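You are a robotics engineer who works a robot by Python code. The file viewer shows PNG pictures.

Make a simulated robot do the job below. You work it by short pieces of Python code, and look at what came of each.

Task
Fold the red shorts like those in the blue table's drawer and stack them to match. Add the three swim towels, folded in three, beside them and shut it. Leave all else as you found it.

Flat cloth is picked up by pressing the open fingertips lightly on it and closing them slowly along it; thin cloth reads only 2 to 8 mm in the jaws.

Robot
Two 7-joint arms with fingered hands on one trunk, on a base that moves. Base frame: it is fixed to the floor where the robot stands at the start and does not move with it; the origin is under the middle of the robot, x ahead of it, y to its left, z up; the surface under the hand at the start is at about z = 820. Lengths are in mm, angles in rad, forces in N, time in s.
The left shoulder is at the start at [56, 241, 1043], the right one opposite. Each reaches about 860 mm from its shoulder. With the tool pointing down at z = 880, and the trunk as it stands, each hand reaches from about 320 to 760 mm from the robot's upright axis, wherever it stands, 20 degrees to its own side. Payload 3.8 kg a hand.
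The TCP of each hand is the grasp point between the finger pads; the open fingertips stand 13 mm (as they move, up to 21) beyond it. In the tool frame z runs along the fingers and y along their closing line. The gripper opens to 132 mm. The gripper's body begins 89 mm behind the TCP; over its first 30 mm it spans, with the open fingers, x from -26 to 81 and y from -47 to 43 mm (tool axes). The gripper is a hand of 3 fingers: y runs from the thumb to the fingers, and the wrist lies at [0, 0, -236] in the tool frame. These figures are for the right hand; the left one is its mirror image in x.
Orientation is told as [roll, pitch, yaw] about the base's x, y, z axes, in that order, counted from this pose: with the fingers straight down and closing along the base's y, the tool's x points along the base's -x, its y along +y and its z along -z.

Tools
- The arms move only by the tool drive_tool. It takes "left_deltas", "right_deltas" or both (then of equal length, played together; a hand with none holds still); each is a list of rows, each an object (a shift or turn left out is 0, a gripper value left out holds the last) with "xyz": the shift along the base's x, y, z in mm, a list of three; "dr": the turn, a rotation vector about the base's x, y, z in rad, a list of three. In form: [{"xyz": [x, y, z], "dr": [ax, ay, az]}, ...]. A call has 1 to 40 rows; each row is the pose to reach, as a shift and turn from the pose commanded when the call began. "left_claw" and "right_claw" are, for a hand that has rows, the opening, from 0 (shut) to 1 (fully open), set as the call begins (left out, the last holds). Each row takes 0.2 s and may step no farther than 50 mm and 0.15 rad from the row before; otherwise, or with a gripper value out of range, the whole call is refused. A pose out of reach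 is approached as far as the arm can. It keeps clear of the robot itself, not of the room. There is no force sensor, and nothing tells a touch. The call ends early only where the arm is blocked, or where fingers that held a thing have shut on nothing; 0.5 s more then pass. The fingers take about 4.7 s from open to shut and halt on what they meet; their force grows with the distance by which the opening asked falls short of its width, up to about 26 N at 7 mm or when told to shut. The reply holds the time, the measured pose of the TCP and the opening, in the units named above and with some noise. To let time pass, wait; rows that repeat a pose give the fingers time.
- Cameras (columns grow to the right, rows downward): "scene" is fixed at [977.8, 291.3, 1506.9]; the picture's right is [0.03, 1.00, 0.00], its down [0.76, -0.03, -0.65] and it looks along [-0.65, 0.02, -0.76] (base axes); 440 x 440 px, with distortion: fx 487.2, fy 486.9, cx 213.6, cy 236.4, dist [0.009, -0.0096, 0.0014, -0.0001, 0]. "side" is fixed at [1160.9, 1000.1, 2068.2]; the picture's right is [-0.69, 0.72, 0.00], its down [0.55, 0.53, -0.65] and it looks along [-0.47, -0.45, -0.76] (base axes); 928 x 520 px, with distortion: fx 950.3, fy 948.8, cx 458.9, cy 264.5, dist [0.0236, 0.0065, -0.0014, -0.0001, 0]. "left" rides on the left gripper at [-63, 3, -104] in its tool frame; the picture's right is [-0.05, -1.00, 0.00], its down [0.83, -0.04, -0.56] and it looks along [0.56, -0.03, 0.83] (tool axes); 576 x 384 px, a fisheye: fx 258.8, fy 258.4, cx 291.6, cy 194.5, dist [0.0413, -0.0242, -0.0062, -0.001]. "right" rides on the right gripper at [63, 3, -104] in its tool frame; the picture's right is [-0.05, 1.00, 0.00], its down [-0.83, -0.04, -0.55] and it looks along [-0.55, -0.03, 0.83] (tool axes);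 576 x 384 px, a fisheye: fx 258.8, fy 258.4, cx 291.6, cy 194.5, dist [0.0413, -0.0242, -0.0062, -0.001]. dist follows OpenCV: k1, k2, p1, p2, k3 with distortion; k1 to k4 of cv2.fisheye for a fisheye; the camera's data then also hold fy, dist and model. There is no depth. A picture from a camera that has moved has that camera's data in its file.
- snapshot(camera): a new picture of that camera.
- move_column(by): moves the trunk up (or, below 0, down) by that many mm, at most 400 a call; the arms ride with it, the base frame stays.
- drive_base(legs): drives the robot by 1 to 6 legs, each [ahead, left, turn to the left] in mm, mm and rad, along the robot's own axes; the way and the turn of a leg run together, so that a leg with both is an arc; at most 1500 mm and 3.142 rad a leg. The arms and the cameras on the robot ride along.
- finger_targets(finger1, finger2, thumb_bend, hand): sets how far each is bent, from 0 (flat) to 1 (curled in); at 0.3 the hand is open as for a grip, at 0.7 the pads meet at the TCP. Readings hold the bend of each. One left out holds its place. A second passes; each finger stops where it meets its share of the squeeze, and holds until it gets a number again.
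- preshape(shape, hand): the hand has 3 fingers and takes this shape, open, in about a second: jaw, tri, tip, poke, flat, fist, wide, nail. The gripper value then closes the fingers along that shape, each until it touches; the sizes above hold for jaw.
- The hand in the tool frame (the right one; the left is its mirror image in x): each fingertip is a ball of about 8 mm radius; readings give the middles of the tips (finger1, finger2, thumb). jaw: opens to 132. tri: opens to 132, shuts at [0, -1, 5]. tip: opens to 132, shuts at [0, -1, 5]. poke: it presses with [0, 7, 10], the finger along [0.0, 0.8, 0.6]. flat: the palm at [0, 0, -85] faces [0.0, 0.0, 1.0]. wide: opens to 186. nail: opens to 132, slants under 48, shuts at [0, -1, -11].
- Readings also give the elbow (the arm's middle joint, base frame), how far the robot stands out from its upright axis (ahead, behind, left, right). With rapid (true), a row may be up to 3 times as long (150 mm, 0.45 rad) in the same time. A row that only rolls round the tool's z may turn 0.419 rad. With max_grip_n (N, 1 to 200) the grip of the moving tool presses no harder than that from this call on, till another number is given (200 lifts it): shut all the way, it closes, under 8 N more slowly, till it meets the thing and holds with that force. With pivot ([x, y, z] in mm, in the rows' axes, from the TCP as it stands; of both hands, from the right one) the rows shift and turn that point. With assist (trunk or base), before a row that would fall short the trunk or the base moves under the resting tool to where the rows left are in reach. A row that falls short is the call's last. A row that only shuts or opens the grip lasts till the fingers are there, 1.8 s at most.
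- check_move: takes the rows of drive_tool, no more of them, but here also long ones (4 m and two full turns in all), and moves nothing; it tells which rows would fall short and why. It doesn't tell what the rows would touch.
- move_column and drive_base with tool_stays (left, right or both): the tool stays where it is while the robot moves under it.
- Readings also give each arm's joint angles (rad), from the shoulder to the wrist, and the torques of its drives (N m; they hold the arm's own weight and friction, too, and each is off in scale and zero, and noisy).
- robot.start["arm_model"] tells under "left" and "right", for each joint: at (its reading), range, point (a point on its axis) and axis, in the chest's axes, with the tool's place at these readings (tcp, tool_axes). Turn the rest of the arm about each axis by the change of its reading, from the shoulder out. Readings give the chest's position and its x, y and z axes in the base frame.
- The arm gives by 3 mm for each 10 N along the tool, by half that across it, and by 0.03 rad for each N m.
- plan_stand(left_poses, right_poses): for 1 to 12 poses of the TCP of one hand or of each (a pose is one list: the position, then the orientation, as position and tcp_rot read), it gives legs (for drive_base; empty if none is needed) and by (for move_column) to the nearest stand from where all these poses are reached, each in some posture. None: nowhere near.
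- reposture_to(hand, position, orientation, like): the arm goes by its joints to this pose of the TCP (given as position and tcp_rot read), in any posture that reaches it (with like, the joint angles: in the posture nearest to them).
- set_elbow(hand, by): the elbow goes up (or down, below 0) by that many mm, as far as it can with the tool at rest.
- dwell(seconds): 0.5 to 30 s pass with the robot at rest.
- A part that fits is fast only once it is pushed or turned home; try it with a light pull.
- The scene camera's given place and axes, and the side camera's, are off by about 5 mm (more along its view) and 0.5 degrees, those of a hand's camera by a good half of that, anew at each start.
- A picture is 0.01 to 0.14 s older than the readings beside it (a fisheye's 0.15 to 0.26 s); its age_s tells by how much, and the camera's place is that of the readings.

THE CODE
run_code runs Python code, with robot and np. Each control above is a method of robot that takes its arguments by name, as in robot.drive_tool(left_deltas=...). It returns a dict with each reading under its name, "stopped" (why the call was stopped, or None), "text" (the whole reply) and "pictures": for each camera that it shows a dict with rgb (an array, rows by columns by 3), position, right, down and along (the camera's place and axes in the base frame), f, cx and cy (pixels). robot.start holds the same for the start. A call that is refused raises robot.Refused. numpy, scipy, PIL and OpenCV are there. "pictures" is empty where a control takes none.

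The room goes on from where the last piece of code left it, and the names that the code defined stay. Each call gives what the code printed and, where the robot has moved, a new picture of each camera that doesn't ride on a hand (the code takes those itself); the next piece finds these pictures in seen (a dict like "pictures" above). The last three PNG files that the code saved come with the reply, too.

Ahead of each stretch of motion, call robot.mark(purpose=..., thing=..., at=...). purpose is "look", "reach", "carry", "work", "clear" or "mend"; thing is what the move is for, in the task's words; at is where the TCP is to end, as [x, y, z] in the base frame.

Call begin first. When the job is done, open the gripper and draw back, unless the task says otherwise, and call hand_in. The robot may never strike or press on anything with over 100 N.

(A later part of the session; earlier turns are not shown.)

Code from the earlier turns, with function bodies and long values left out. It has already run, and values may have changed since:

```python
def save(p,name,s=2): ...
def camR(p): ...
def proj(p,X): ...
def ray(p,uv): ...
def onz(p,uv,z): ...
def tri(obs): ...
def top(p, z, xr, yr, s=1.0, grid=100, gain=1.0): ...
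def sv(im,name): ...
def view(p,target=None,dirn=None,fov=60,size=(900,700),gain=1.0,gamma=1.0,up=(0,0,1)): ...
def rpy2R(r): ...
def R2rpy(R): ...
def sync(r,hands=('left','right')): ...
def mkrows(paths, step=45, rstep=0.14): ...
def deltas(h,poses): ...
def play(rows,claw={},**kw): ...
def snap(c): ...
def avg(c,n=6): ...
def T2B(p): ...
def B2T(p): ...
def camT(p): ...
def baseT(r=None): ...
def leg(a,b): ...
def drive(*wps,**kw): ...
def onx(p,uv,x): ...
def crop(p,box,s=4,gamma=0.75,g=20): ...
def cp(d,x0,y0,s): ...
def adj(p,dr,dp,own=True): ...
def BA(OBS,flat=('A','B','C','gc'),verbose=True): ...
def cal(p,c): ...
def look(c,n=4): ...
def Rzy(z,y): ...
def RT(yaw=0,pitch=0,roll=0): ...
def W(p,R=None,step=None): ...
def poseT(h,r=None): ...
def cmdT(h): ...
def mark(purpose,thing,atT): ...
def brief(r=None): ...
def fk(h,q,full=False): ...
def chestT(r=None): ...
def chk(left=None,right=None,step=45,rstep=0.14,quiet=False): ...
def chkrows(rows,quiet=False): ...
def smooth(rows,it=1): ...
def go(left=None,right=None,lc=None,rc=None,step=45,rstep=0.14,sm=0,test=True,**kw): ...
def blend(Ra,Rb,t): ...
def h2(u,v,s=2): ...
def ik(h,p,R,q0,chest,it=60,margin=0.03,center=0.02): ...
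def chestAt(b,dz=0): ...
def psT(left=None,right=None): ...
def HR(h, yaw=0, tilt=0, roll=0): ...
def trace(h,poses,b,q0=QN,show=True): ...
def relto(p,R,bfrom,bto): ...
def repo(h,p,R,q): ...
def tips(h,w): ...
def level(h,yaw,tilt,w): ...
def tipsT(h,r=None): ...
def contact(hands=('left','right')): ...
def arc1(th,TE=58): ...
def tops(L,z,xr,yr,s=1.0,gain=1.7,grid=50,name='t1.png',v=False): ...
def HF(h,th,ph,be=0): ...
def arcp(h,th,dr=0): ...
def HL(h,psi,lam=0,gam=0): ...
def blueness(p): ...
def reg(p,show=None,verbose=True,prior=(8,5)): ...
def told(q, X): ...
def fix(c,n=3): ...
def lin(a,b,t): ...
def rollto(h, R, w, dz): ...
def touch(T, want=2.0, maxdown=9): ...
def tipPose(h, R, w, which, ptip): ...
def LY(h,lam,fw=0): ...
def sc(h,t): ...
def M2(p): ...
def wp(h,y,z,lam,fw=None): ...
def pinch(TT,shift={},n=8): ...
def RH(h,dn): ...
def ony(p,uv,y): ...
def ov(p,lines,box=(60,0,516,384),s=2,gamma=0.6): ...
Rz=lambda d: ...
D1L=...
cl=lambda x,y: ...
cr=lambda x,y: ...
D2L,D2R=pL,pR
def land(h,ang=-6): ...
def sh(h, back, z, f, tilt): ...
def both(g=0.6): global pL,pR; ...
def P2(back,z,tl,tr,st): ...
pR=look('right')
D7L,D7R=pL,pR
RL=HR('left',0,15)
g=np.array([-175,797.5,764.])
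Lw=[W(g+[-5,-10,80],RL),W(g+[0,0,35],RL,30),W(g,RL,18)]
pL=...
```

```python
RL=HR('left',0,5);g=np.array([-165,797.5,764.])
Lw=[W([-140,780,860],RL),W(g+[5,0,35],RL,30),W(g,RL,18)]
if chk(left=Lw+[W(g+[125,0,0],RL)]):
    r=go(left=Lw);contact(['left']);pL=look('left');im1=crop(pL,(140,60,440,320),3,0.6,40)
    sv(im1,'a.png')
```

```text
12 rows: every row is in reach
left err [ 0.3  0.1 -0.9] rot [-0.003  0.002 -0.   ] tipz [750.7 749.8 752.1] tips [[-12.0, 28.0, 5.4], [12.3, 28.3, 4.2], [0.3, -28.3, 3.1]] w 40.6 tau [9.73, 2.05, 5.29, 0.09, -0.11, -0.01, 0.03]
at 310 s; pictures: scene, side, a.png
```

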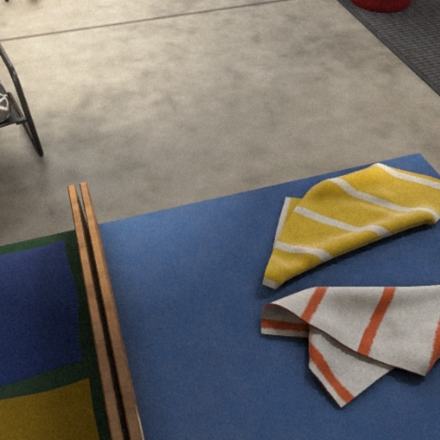

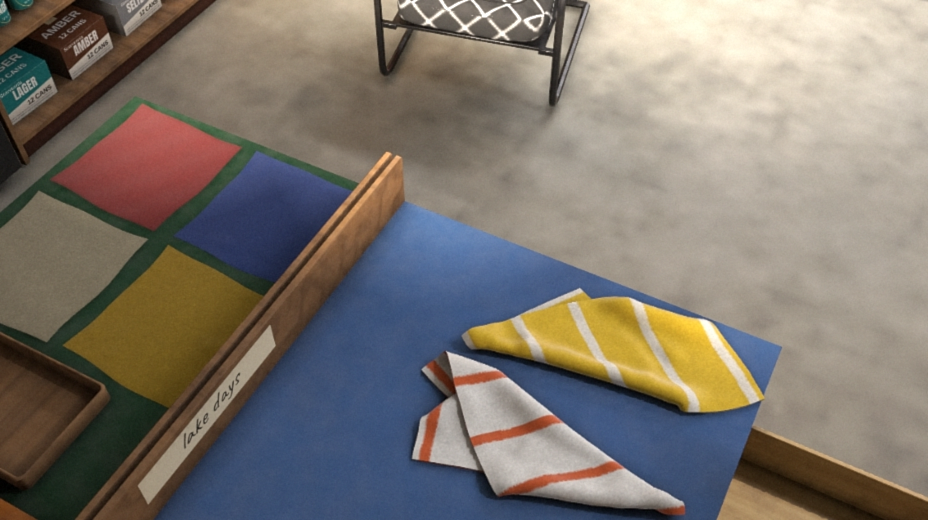

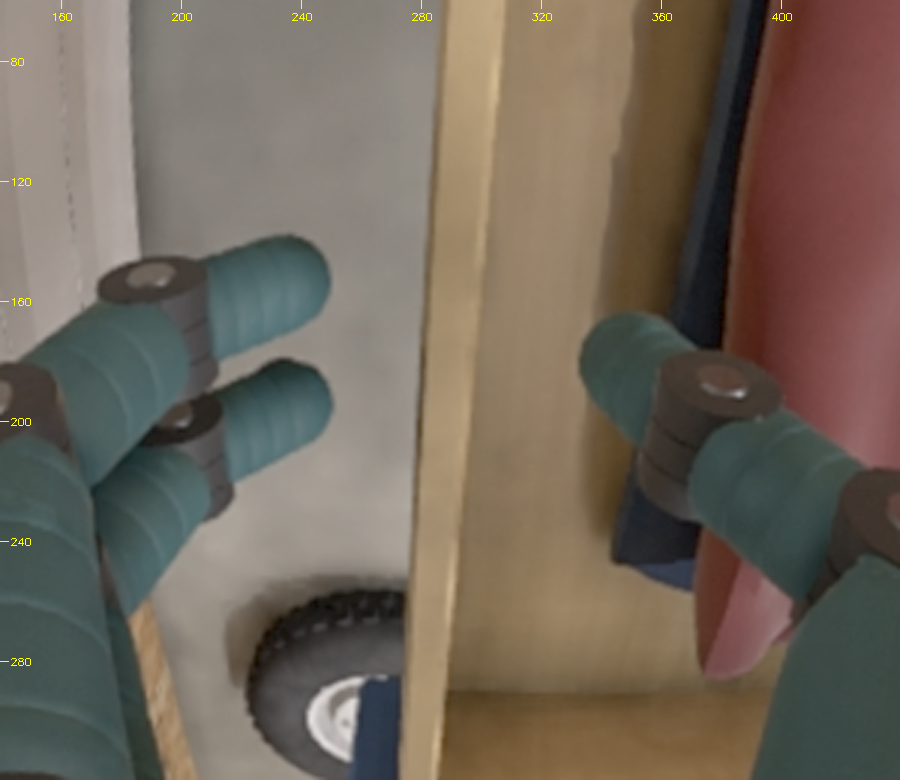

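```python
mark('work','drawer',g+[122,0,0])
play({'left':[W(g,RL)]*7},{'left':0})
r=go(left=[W(g+[15,0,0],RL,8),W(g+[122,0,0],RL,22)]);contact(['left']);both(0.65)
print(onz(pR,cr(1400,690),699))
tops([pR],699,(-350,60),(120,600),s=1.6,gain=1.5)
```

```text
left err [-6.6  0.4 -3.2] rot [0.003 0.014 0.   ] tipz [748.3 746.9 749.1] tips [[-12.0, 10.7, 5.4], [12.1, 10.7, 5.1], [-0.3, -9.4, 3.7]] w 4.9 tau [16.87, 3.4, 10.42, -5.56, -2.76, -2.32, -0.01]
[[-350.33123544  395.66254403  699.        ]]
at 315 s; pictures: scene, side, a.png, t1.png
```

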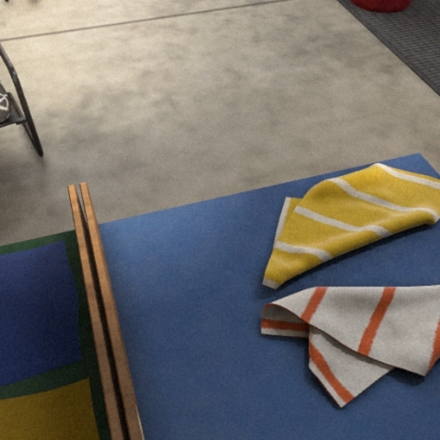

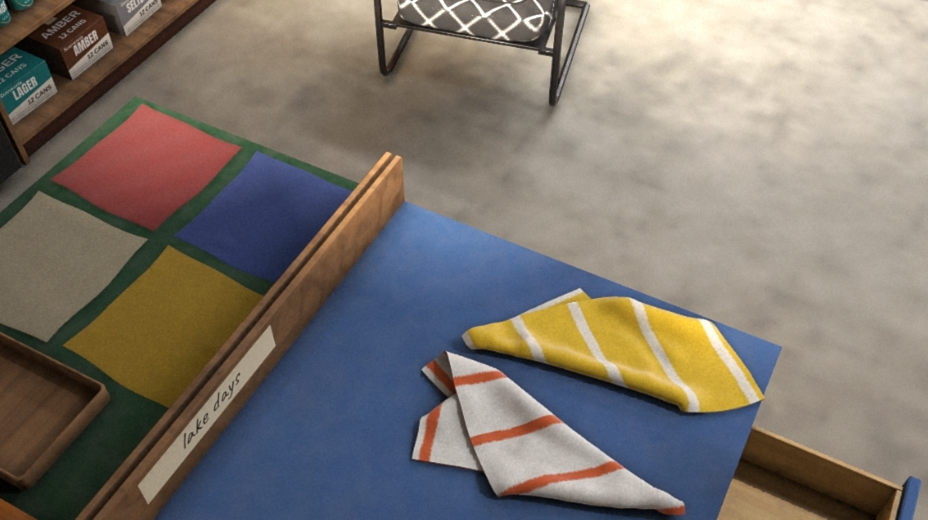

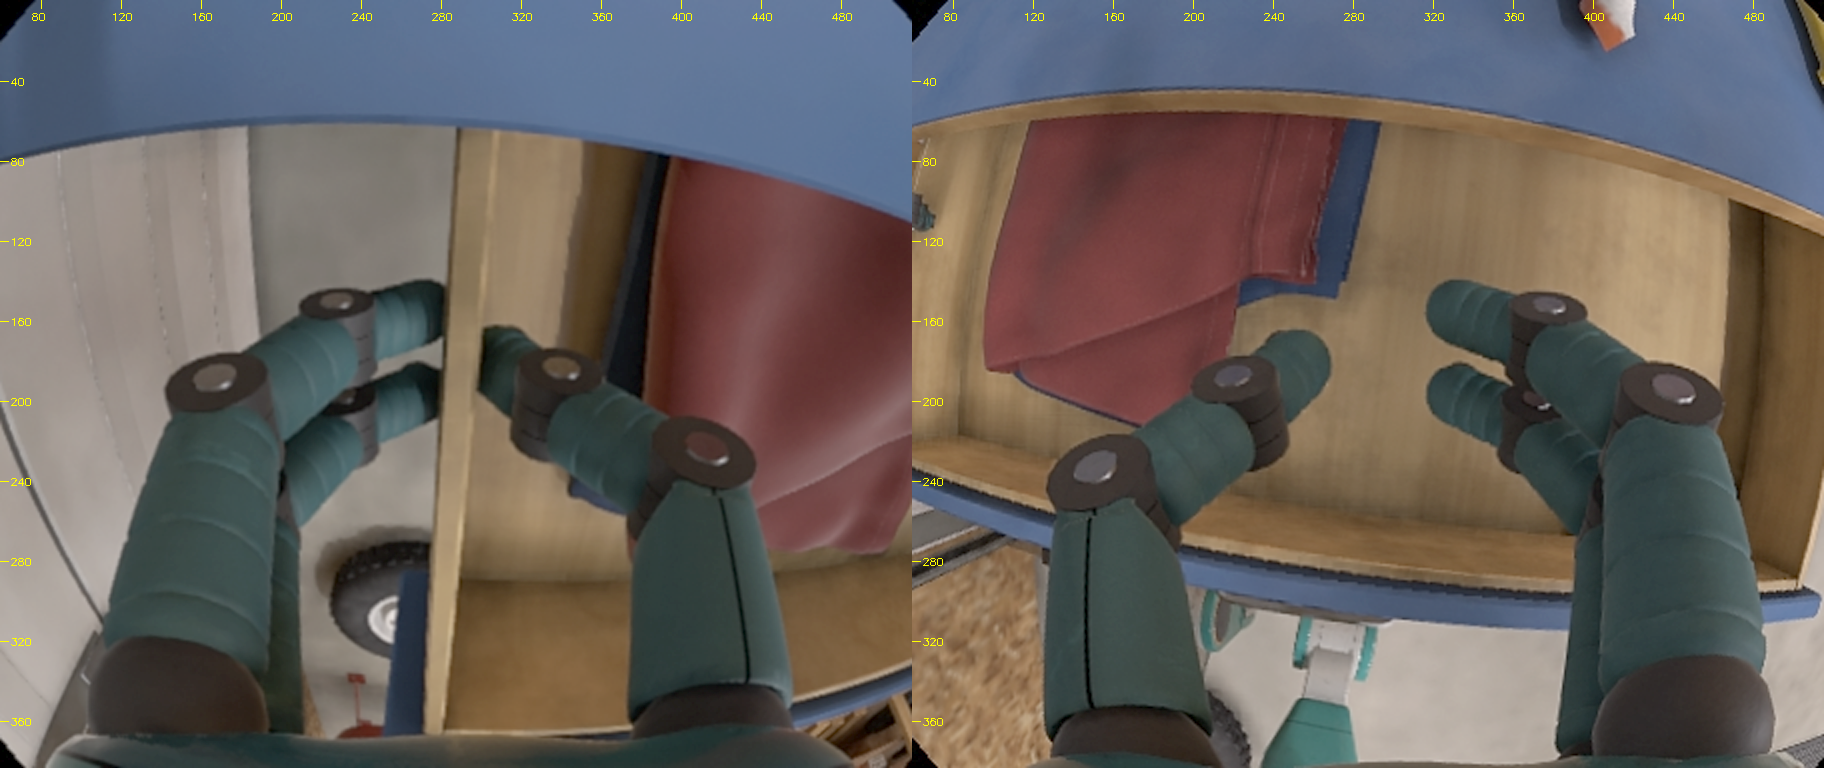

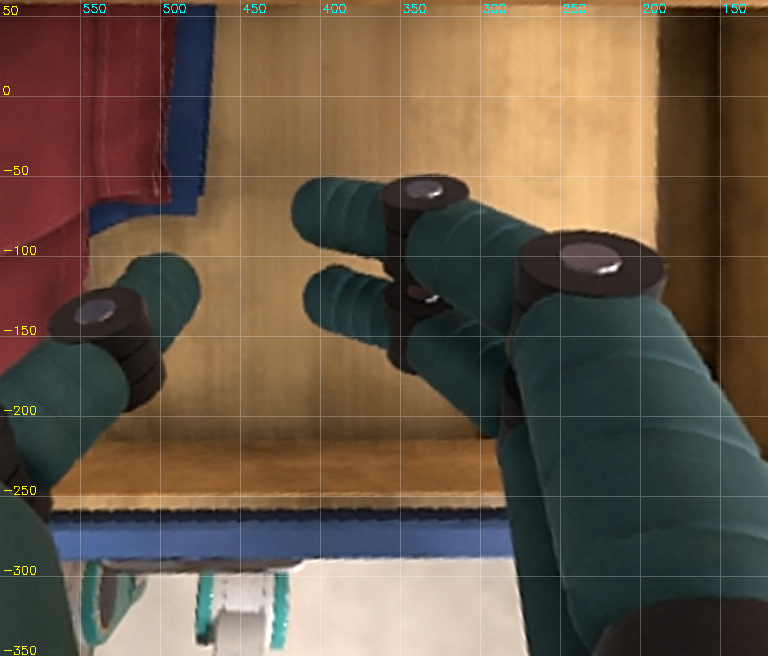

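```python
pl,Rl=cmdT('left')
mark('clear','drawer',[-40,760,960])
play({'left':[W(pl+[-7,0,0],Rl)]*4},{'left':0.3})
r=go(left=[W(pl+[-10,0,45],Rl,25),W([20,760,960],HR('left',-5,22))],right=[W([-125,450,925]),W([-110,500,960],HR('right',0,15))],sm=1)
mark('reach','white swim towel',[270,440,840])
drive((-455,345,0));brief()
a=fix('side',1);b=fix('scene',2);both(0.7)
tops([a,b],826,(-50,550),(0,520),s=1.4,gain=1.5)
```

```text
legs [[117.2, -208.8, 0.0052]]
stopped None baseT [-4.61221e+02  3.43370e+02  1.00000e-03]
t 320.6 stopped None baseT [-4.61221e+02  3.43370e+02  1.00000e-03] trunk [-343.0, 138.0] out [620.0, 280.0, 520.0, 410.0]
left [134.  552.5 958.9] z [ 0.37 -0.03 -0.93] y [ 0.08  1.   -0.  ] w 38.9 bend [0.58, 0.58, 0.58] q [2.477, 1.335, -1.721, 1.817, -1.459, 1.264, -0.656] elb [-151.  783. 1186.]
right [  5.  292.  960.4] z [ 0.26 -0.   -0.97] y [ 0. -1.  0.] w 21.3 bend [0.63, 0.63, 0.64] q [2.211, 0.942, -1.134, 2.016, -1.494, 1.726, 0.002] elb [ -70.   -2. 1135.]
at 321 s; pictures: scene, side, a.png, t1.png
```

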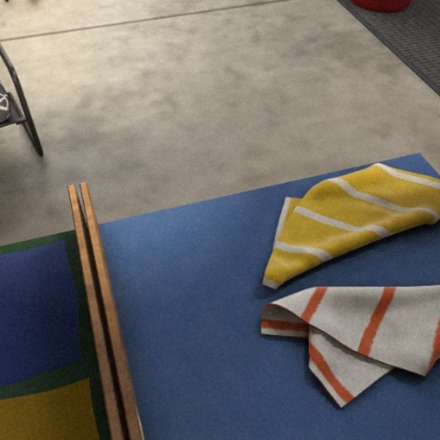

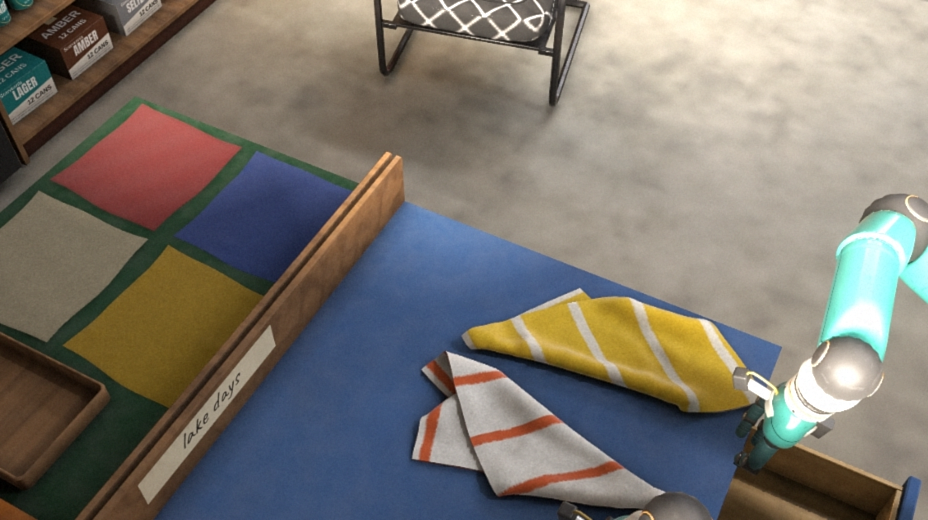

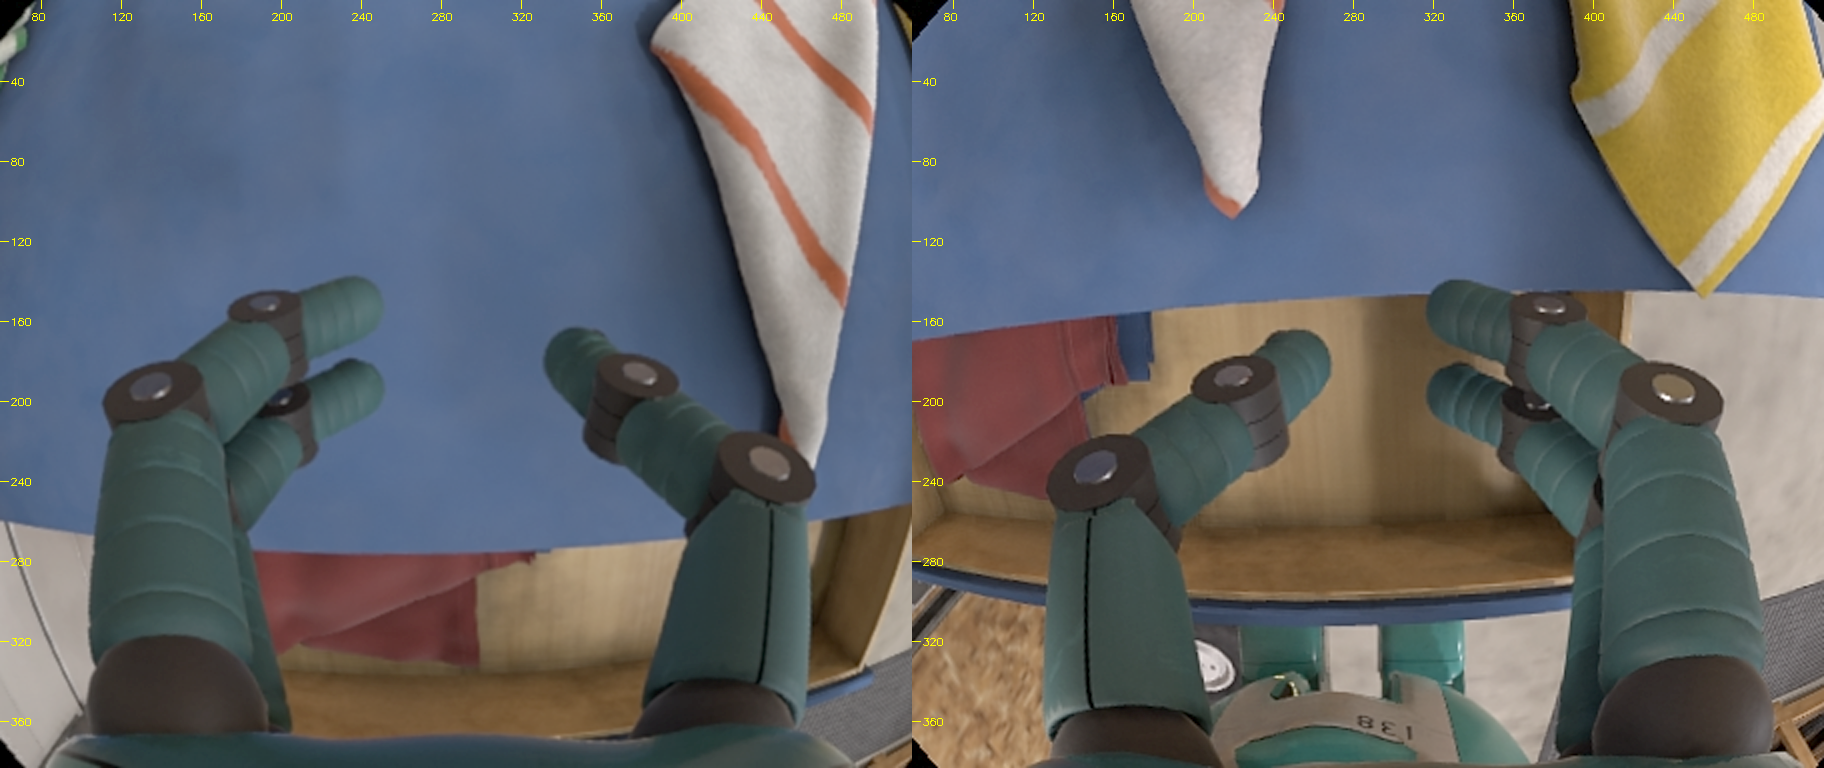

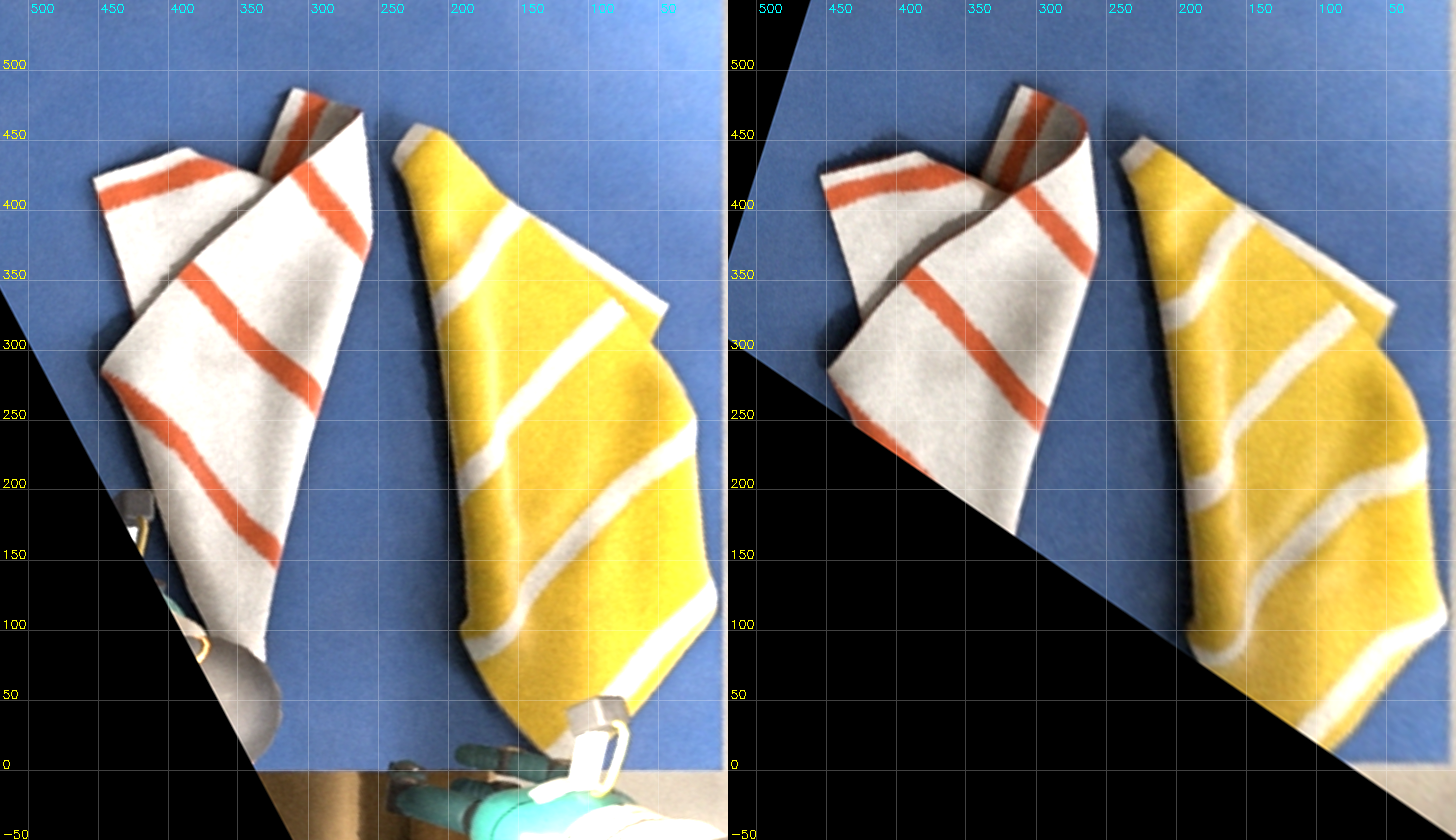

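```python
print(onz(pR,cr(1235,218),828).round(),onz(pR,cr(1203,180),828).round(),onz(pR,cr(1258,180),828).round())
A=onz(pR,cr(1231,175),828)[0]
RR,zr=rollto('right',HR('right',3,6),44,0)
TT={'right':[np.array([A[0],A[1],823.5-zr.min()]),RR]}
mark('reach','white swim towel',TT['right'][0])
r=go(right=[W(TT['right'][0]+[-5,-3,35],RR),W(TT['right'][0],RR,15)],rc=44/132);contact(['right'])
pR=look('right');im1=crop(pR,(140,60,440,320),3,0.6,40);sv(im1,'a.png')
```

```text
[[ 44. 358. 828.]] [[ 64. 373. 828.]] [[ 61. 346. 828.]]
right err [-0.1 -0.3  2.3] rot [ 0.003 -0.     0.   ] tipz [826.4 826.8 826. ] tips [[12.4, 30.8, 6.9], [-12.2, 30.3, 3.9], [0.3, -30.8, 3.9]] w 43.4 tau [10.51, 3.83, 6.91, 0.32, -0.27, 0.13, -0.07]
at 322 s; pictures: scene, side, a.png
```

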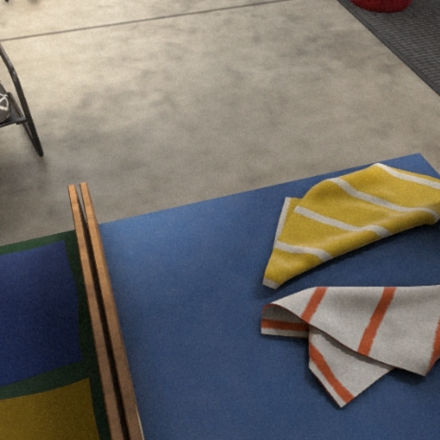

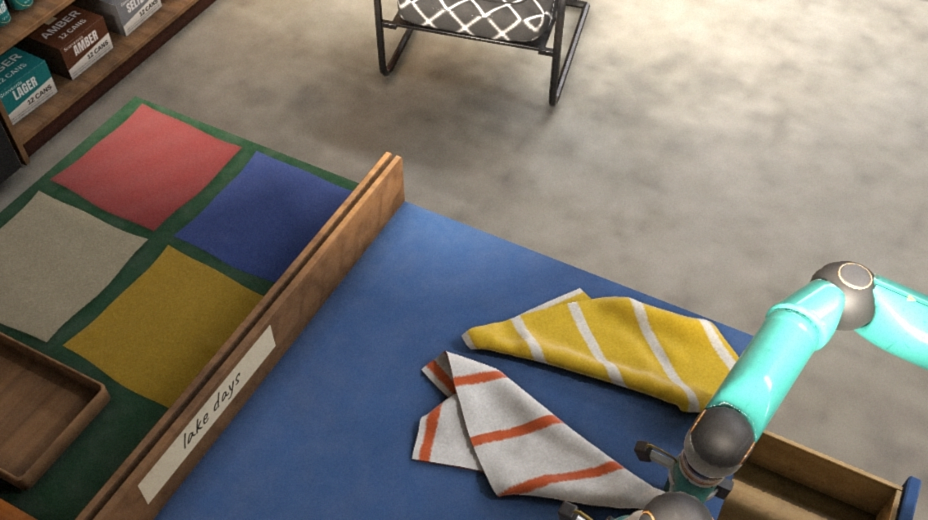

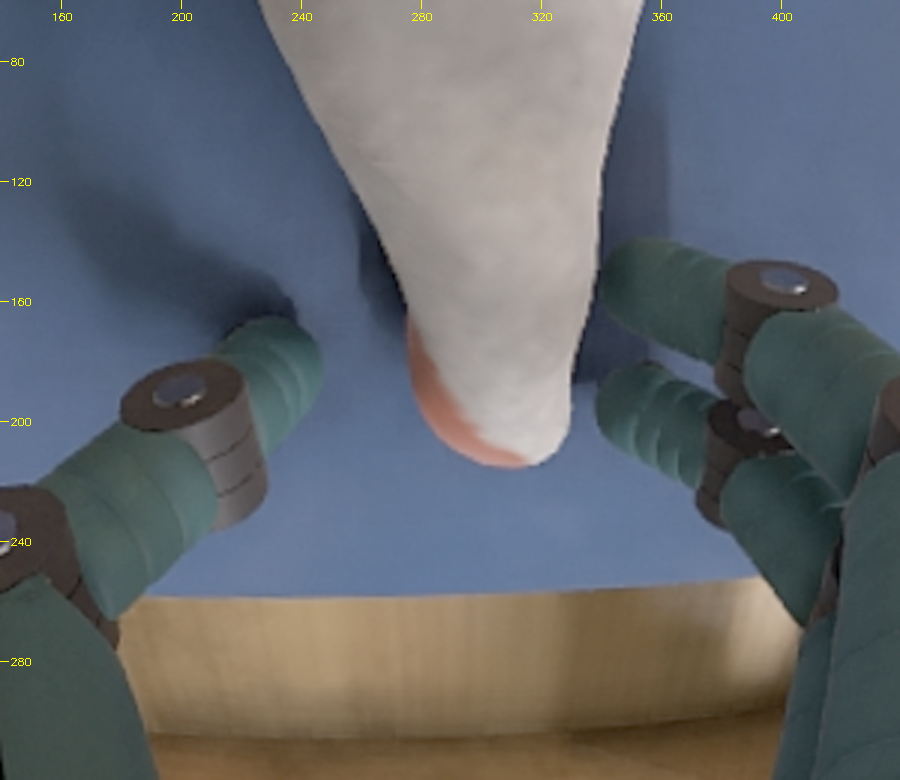

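```python
pinch(TT,{'right':[0,0,0.5]},n=8)
mark('carry','white swim towel',[-150,345,810])
Rw=[W([20,358,848],RR,25),W([-90,352,845],HR('right',3,4),35),W([-150,345,810],HR('right',3,3),30)]
Lw=[W([140,548,958]),W([170,520,950],HR('left',0,24)),W([180,500,945],HR('left',0,24))]
r=go(left=Lw,right=Rw,lc=36/132,sm=1);brief()
a=fix('side',1);b=fix('scene',2);both(0.7)
tops([a,b,pL],826,(-50,400),(180,560),s=1.6,gain=1.5)
```

```text
t 328.8 stopped None baseT [-4.61082e+02  3.43124e+02  1.00000e-03] trunk [-343.0, 138.0] out [660.0, 280.0, 460.0, 340.0]
left [180.1 499.8 945.1] z [ 0.41  0.   -0.91] y [0. 1. 0.] w 36.8 bend [0.59, 0.59, 0.59] q [2.436, 1.121, -1.717, 1.648, -1.527, 1.236, -0.524] elb [-106.  729. 1183.]
right [-148.9  344.7  809.5] z [ 0.05 -0.   -1.  ] y [ 0.05 -1.    0.  ] w 0.0 bend [0.71, 0.75, 0.69] q [2.004, 0.646, -1.293, 2.297, -1.621, 1.6, 0.468] elb [ -40.   71. 1045.]
at 329 s; pictures: scene, side, a.png, t1.png
```

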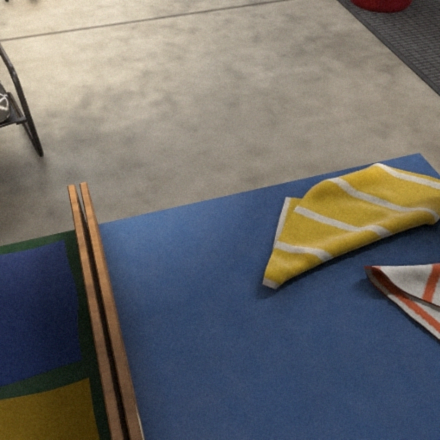

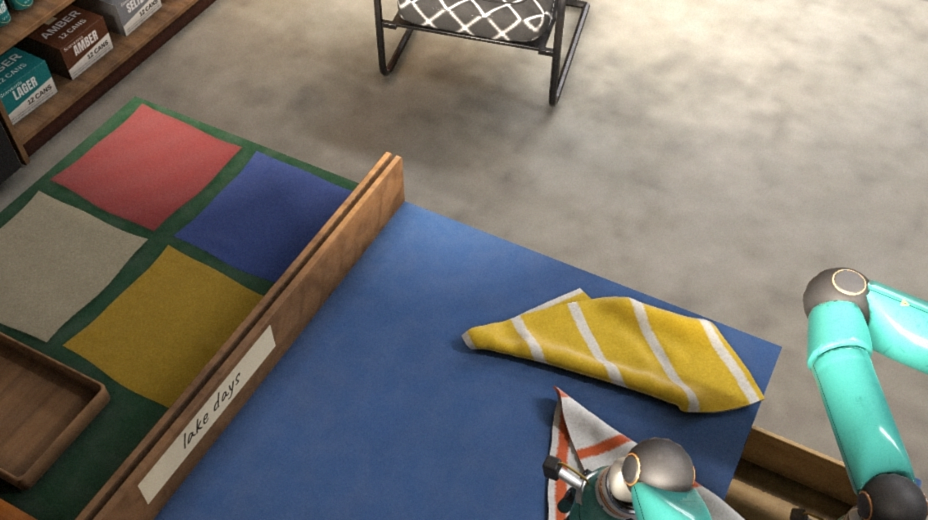

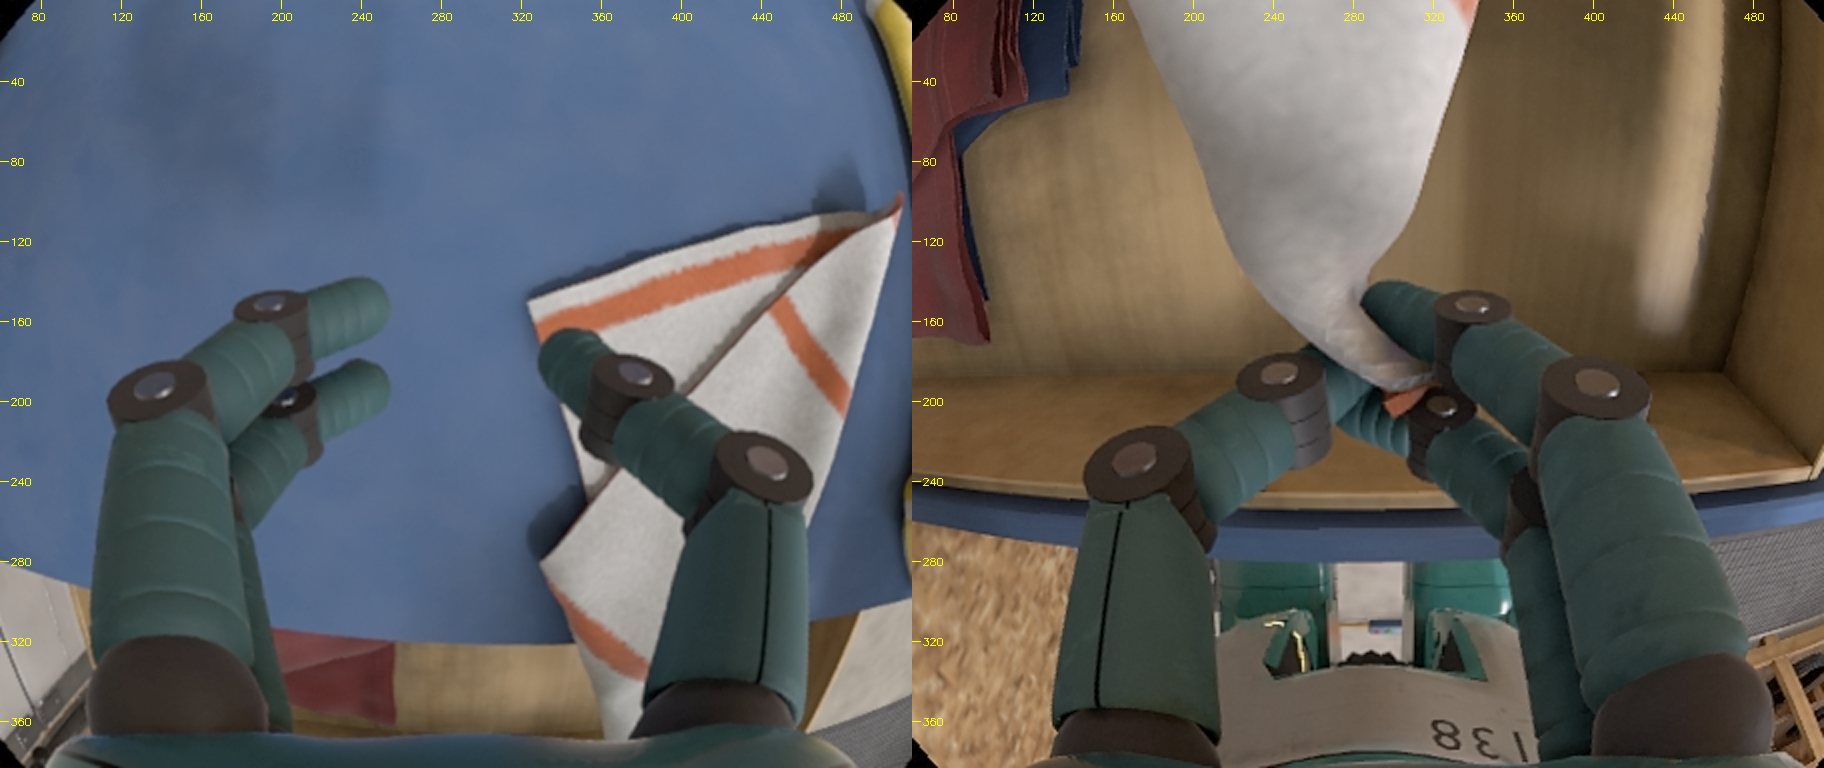

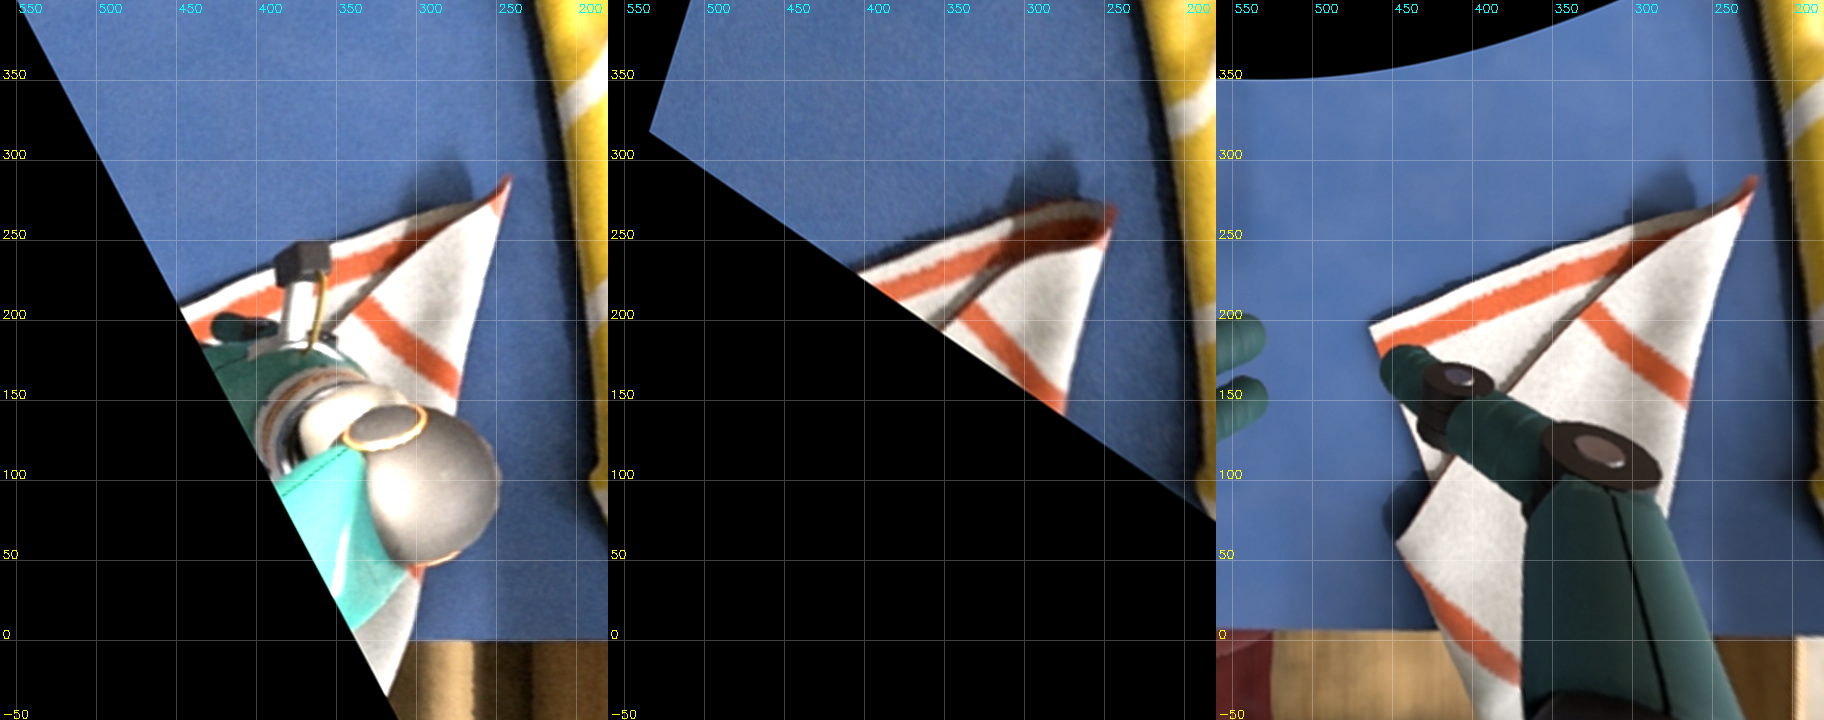

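```python
def tp(p,z,X,Y): return proj(p,np.array([[X,Y,z]],float))[0]
print('C',tri([(a,tp(a,826,291,240)),(b,tp(b,826,271,243)),(pL,tp(pL,826,290,222))]))
Dl=onz(pL,cl(527,301),818)[0];print('D',Dl)
mark('reach','white swim towel',[275,265,870])
RL,zl=rollto('left',HR('left',-23,18),30,-1)
bis=np.array([-0.39,-0.92,0]);gl=Dl+bis*14;gl[2]=815-zl.min()
pr,Rr=cmdT('right')
play({'right':[W(pr,Rr)]*3},{'right':0.27})
Rw=[W(pr+[0,-8,60],Rr,30),W([60,300,960],HR('right',0,15)),W([250,265,935],HR('right',0,25))]
Lw=[W([180,500,945]),W([180,480,920],blend(cmdT('left')[1],RL,0.5)),W(gl+[-12,5,60],RL)]
r=go(left=Lw,right=Rw,lc=30/132,sm=1);brief()
a=fix('side',1);b=fix('scene',2);both(0.7)
tops([pL,pR],826,(120,340),(200,520),s=2.6,gain=1.5)
```

```text
C (array([283.45537775, 254.46797972, 850.208444  ]), [2.8330789202951516, 2.8848640906334504, 4.971619357188761])
D [195.99136378 463.3310083  818.        ]
t 333.6 stopped None baseT [-4.61082e+02  3.43124e+02  1.00000e-03] trunk [-343.0, 138.0] out [730.0, 280.0, 430.0, 360.0]
left [178.9 455.  890.2] z [ 0.32 -0.04 -0.95] y [0.37 0.93 0.08] w 29.9 bend [0.61, 0.61, 0.61] q [2.354, 0.993, -1.728, 1.566, -1.48, 1.173, -0.887] elb [ -80.  697. 1160.]
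right [251.  264.6 934.2] z [ 0.42 -0.   -0.91] y [-0. -1.  0.] w 36.1 bend [0.59, 0.59, 0.59] q [2.133, 0.756, -1.22, 1.201, -1.834, 1.475, -0.651] elb [ -46.   49. 1097.]
at 334 s; pictures: scene, side, a.png, t1.png
```

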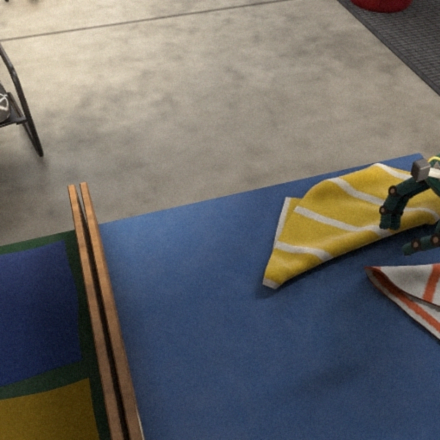

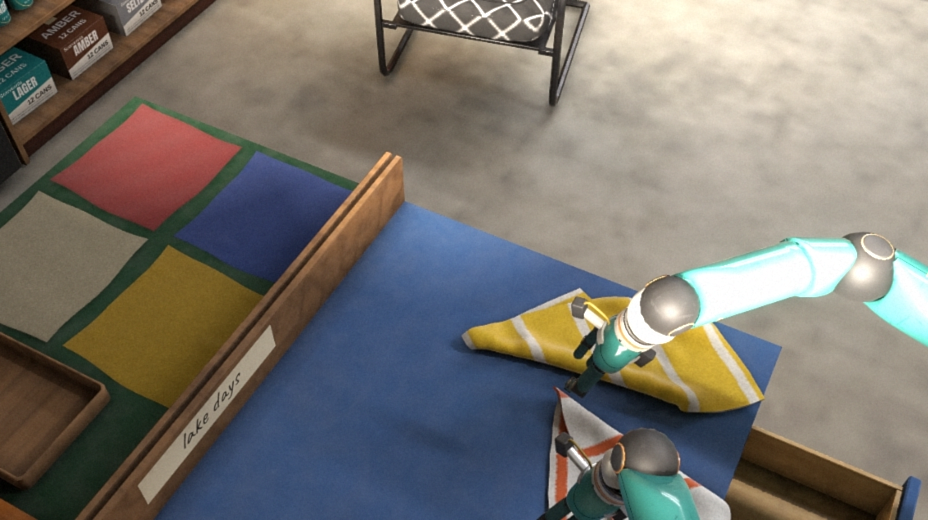

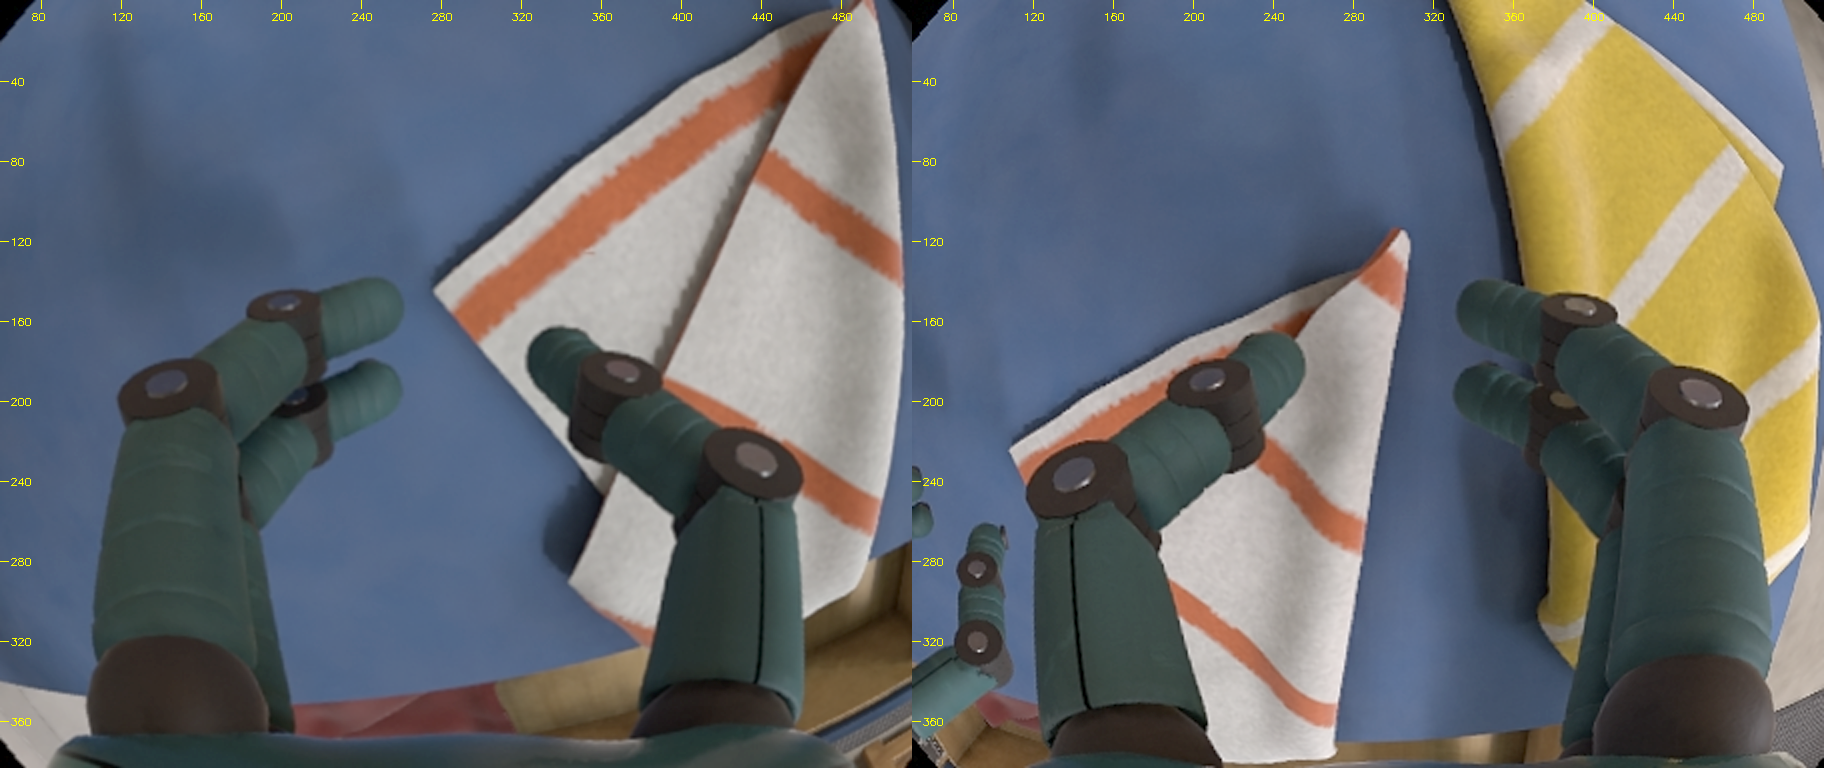

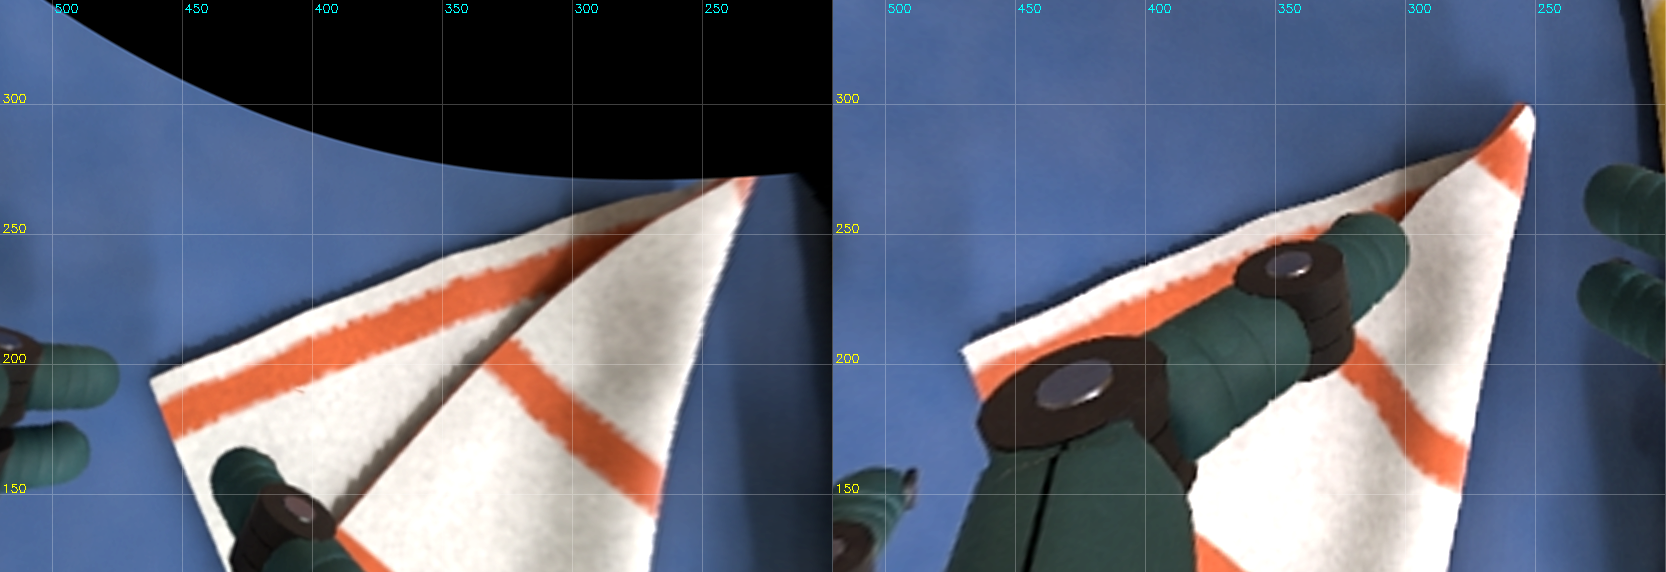

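```python
print(tri([(pR,cr(1400,230)),(b,tp(b,826,271,243))]),tri([(pR,cr(1400,230)),(a,tp(a,826,291,240))]))
Dl=onz(pL,cl(433,290),818)[0];print(Dl)
RL,zl=rollto('left',HR('left',-23,16),22,-2)
gl=Dl+bis*11;gl[2]=815-zl.min()
RR=HL('right',-25,27,5)
gr=np.array([282,260,850.])
TT={'left':[gl,RL],'right':[gr,RR]}
mark('reach','white swim towel',gr)
Lw=[W(gl+[-3,1,25],RL),W(gl,RL,13)];Rw=[W(gr+[-6,0,30],RR),W(gr,RR,15)]
if chk(left=Lw,right=Rw):
    r=go(left=Lw,right=Rw,lc=22/132,rc=32/132);contact()
    pL=look('left');pR=look('right');b=fix('scene',2)
    sv(np.hstack([crop(pL,(180,80,400,280),4,0.6,20),crop(pR,(180,80,400,280),4,0.6,20)]),'a.png');sv(crop(b,(330,210,440,320),7,0.6,20),'s.png')
```

```text
(array([291.87718192, 258.10020443, 857.10385311]), [4.217000856449866, 4.21700085644979]) (array([291.15483697, 254.16013561, 848.64790299]), [4.589007070527519, 4.589007070527512])
[193.56733167 463.46847247 818.        ]
7 rows: every row is in reach
left err [ 0.6 -0.2  1.3] rot [-0.005 -0.004 -0.003] tipz [822.9 816.8 818.2] tips [[-11.6, 17.6, 4.9], [11.7, 19.0, 4.5], [-0.4, -20.3, 4.2]] w 23.0 tau [14.6, 3.46, 5.77, -1.54, -0.18, -0.19, -0.05]
right err [1.1 0.5 0. ] rot [-0.002  0.002  0.001] tipz [836.6 825.3 843.4] tips [[12.1, 24.2, 5.3], [-12.6, 24.0, 7.1], [0.0, -24.2, 4.5]] w 31.8 tau [13.42, 3.88, 7.72, 0.81, -0.44, -0.39, 0.03]
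at 335 s; pictures: scene, side, a.png, s.png
```

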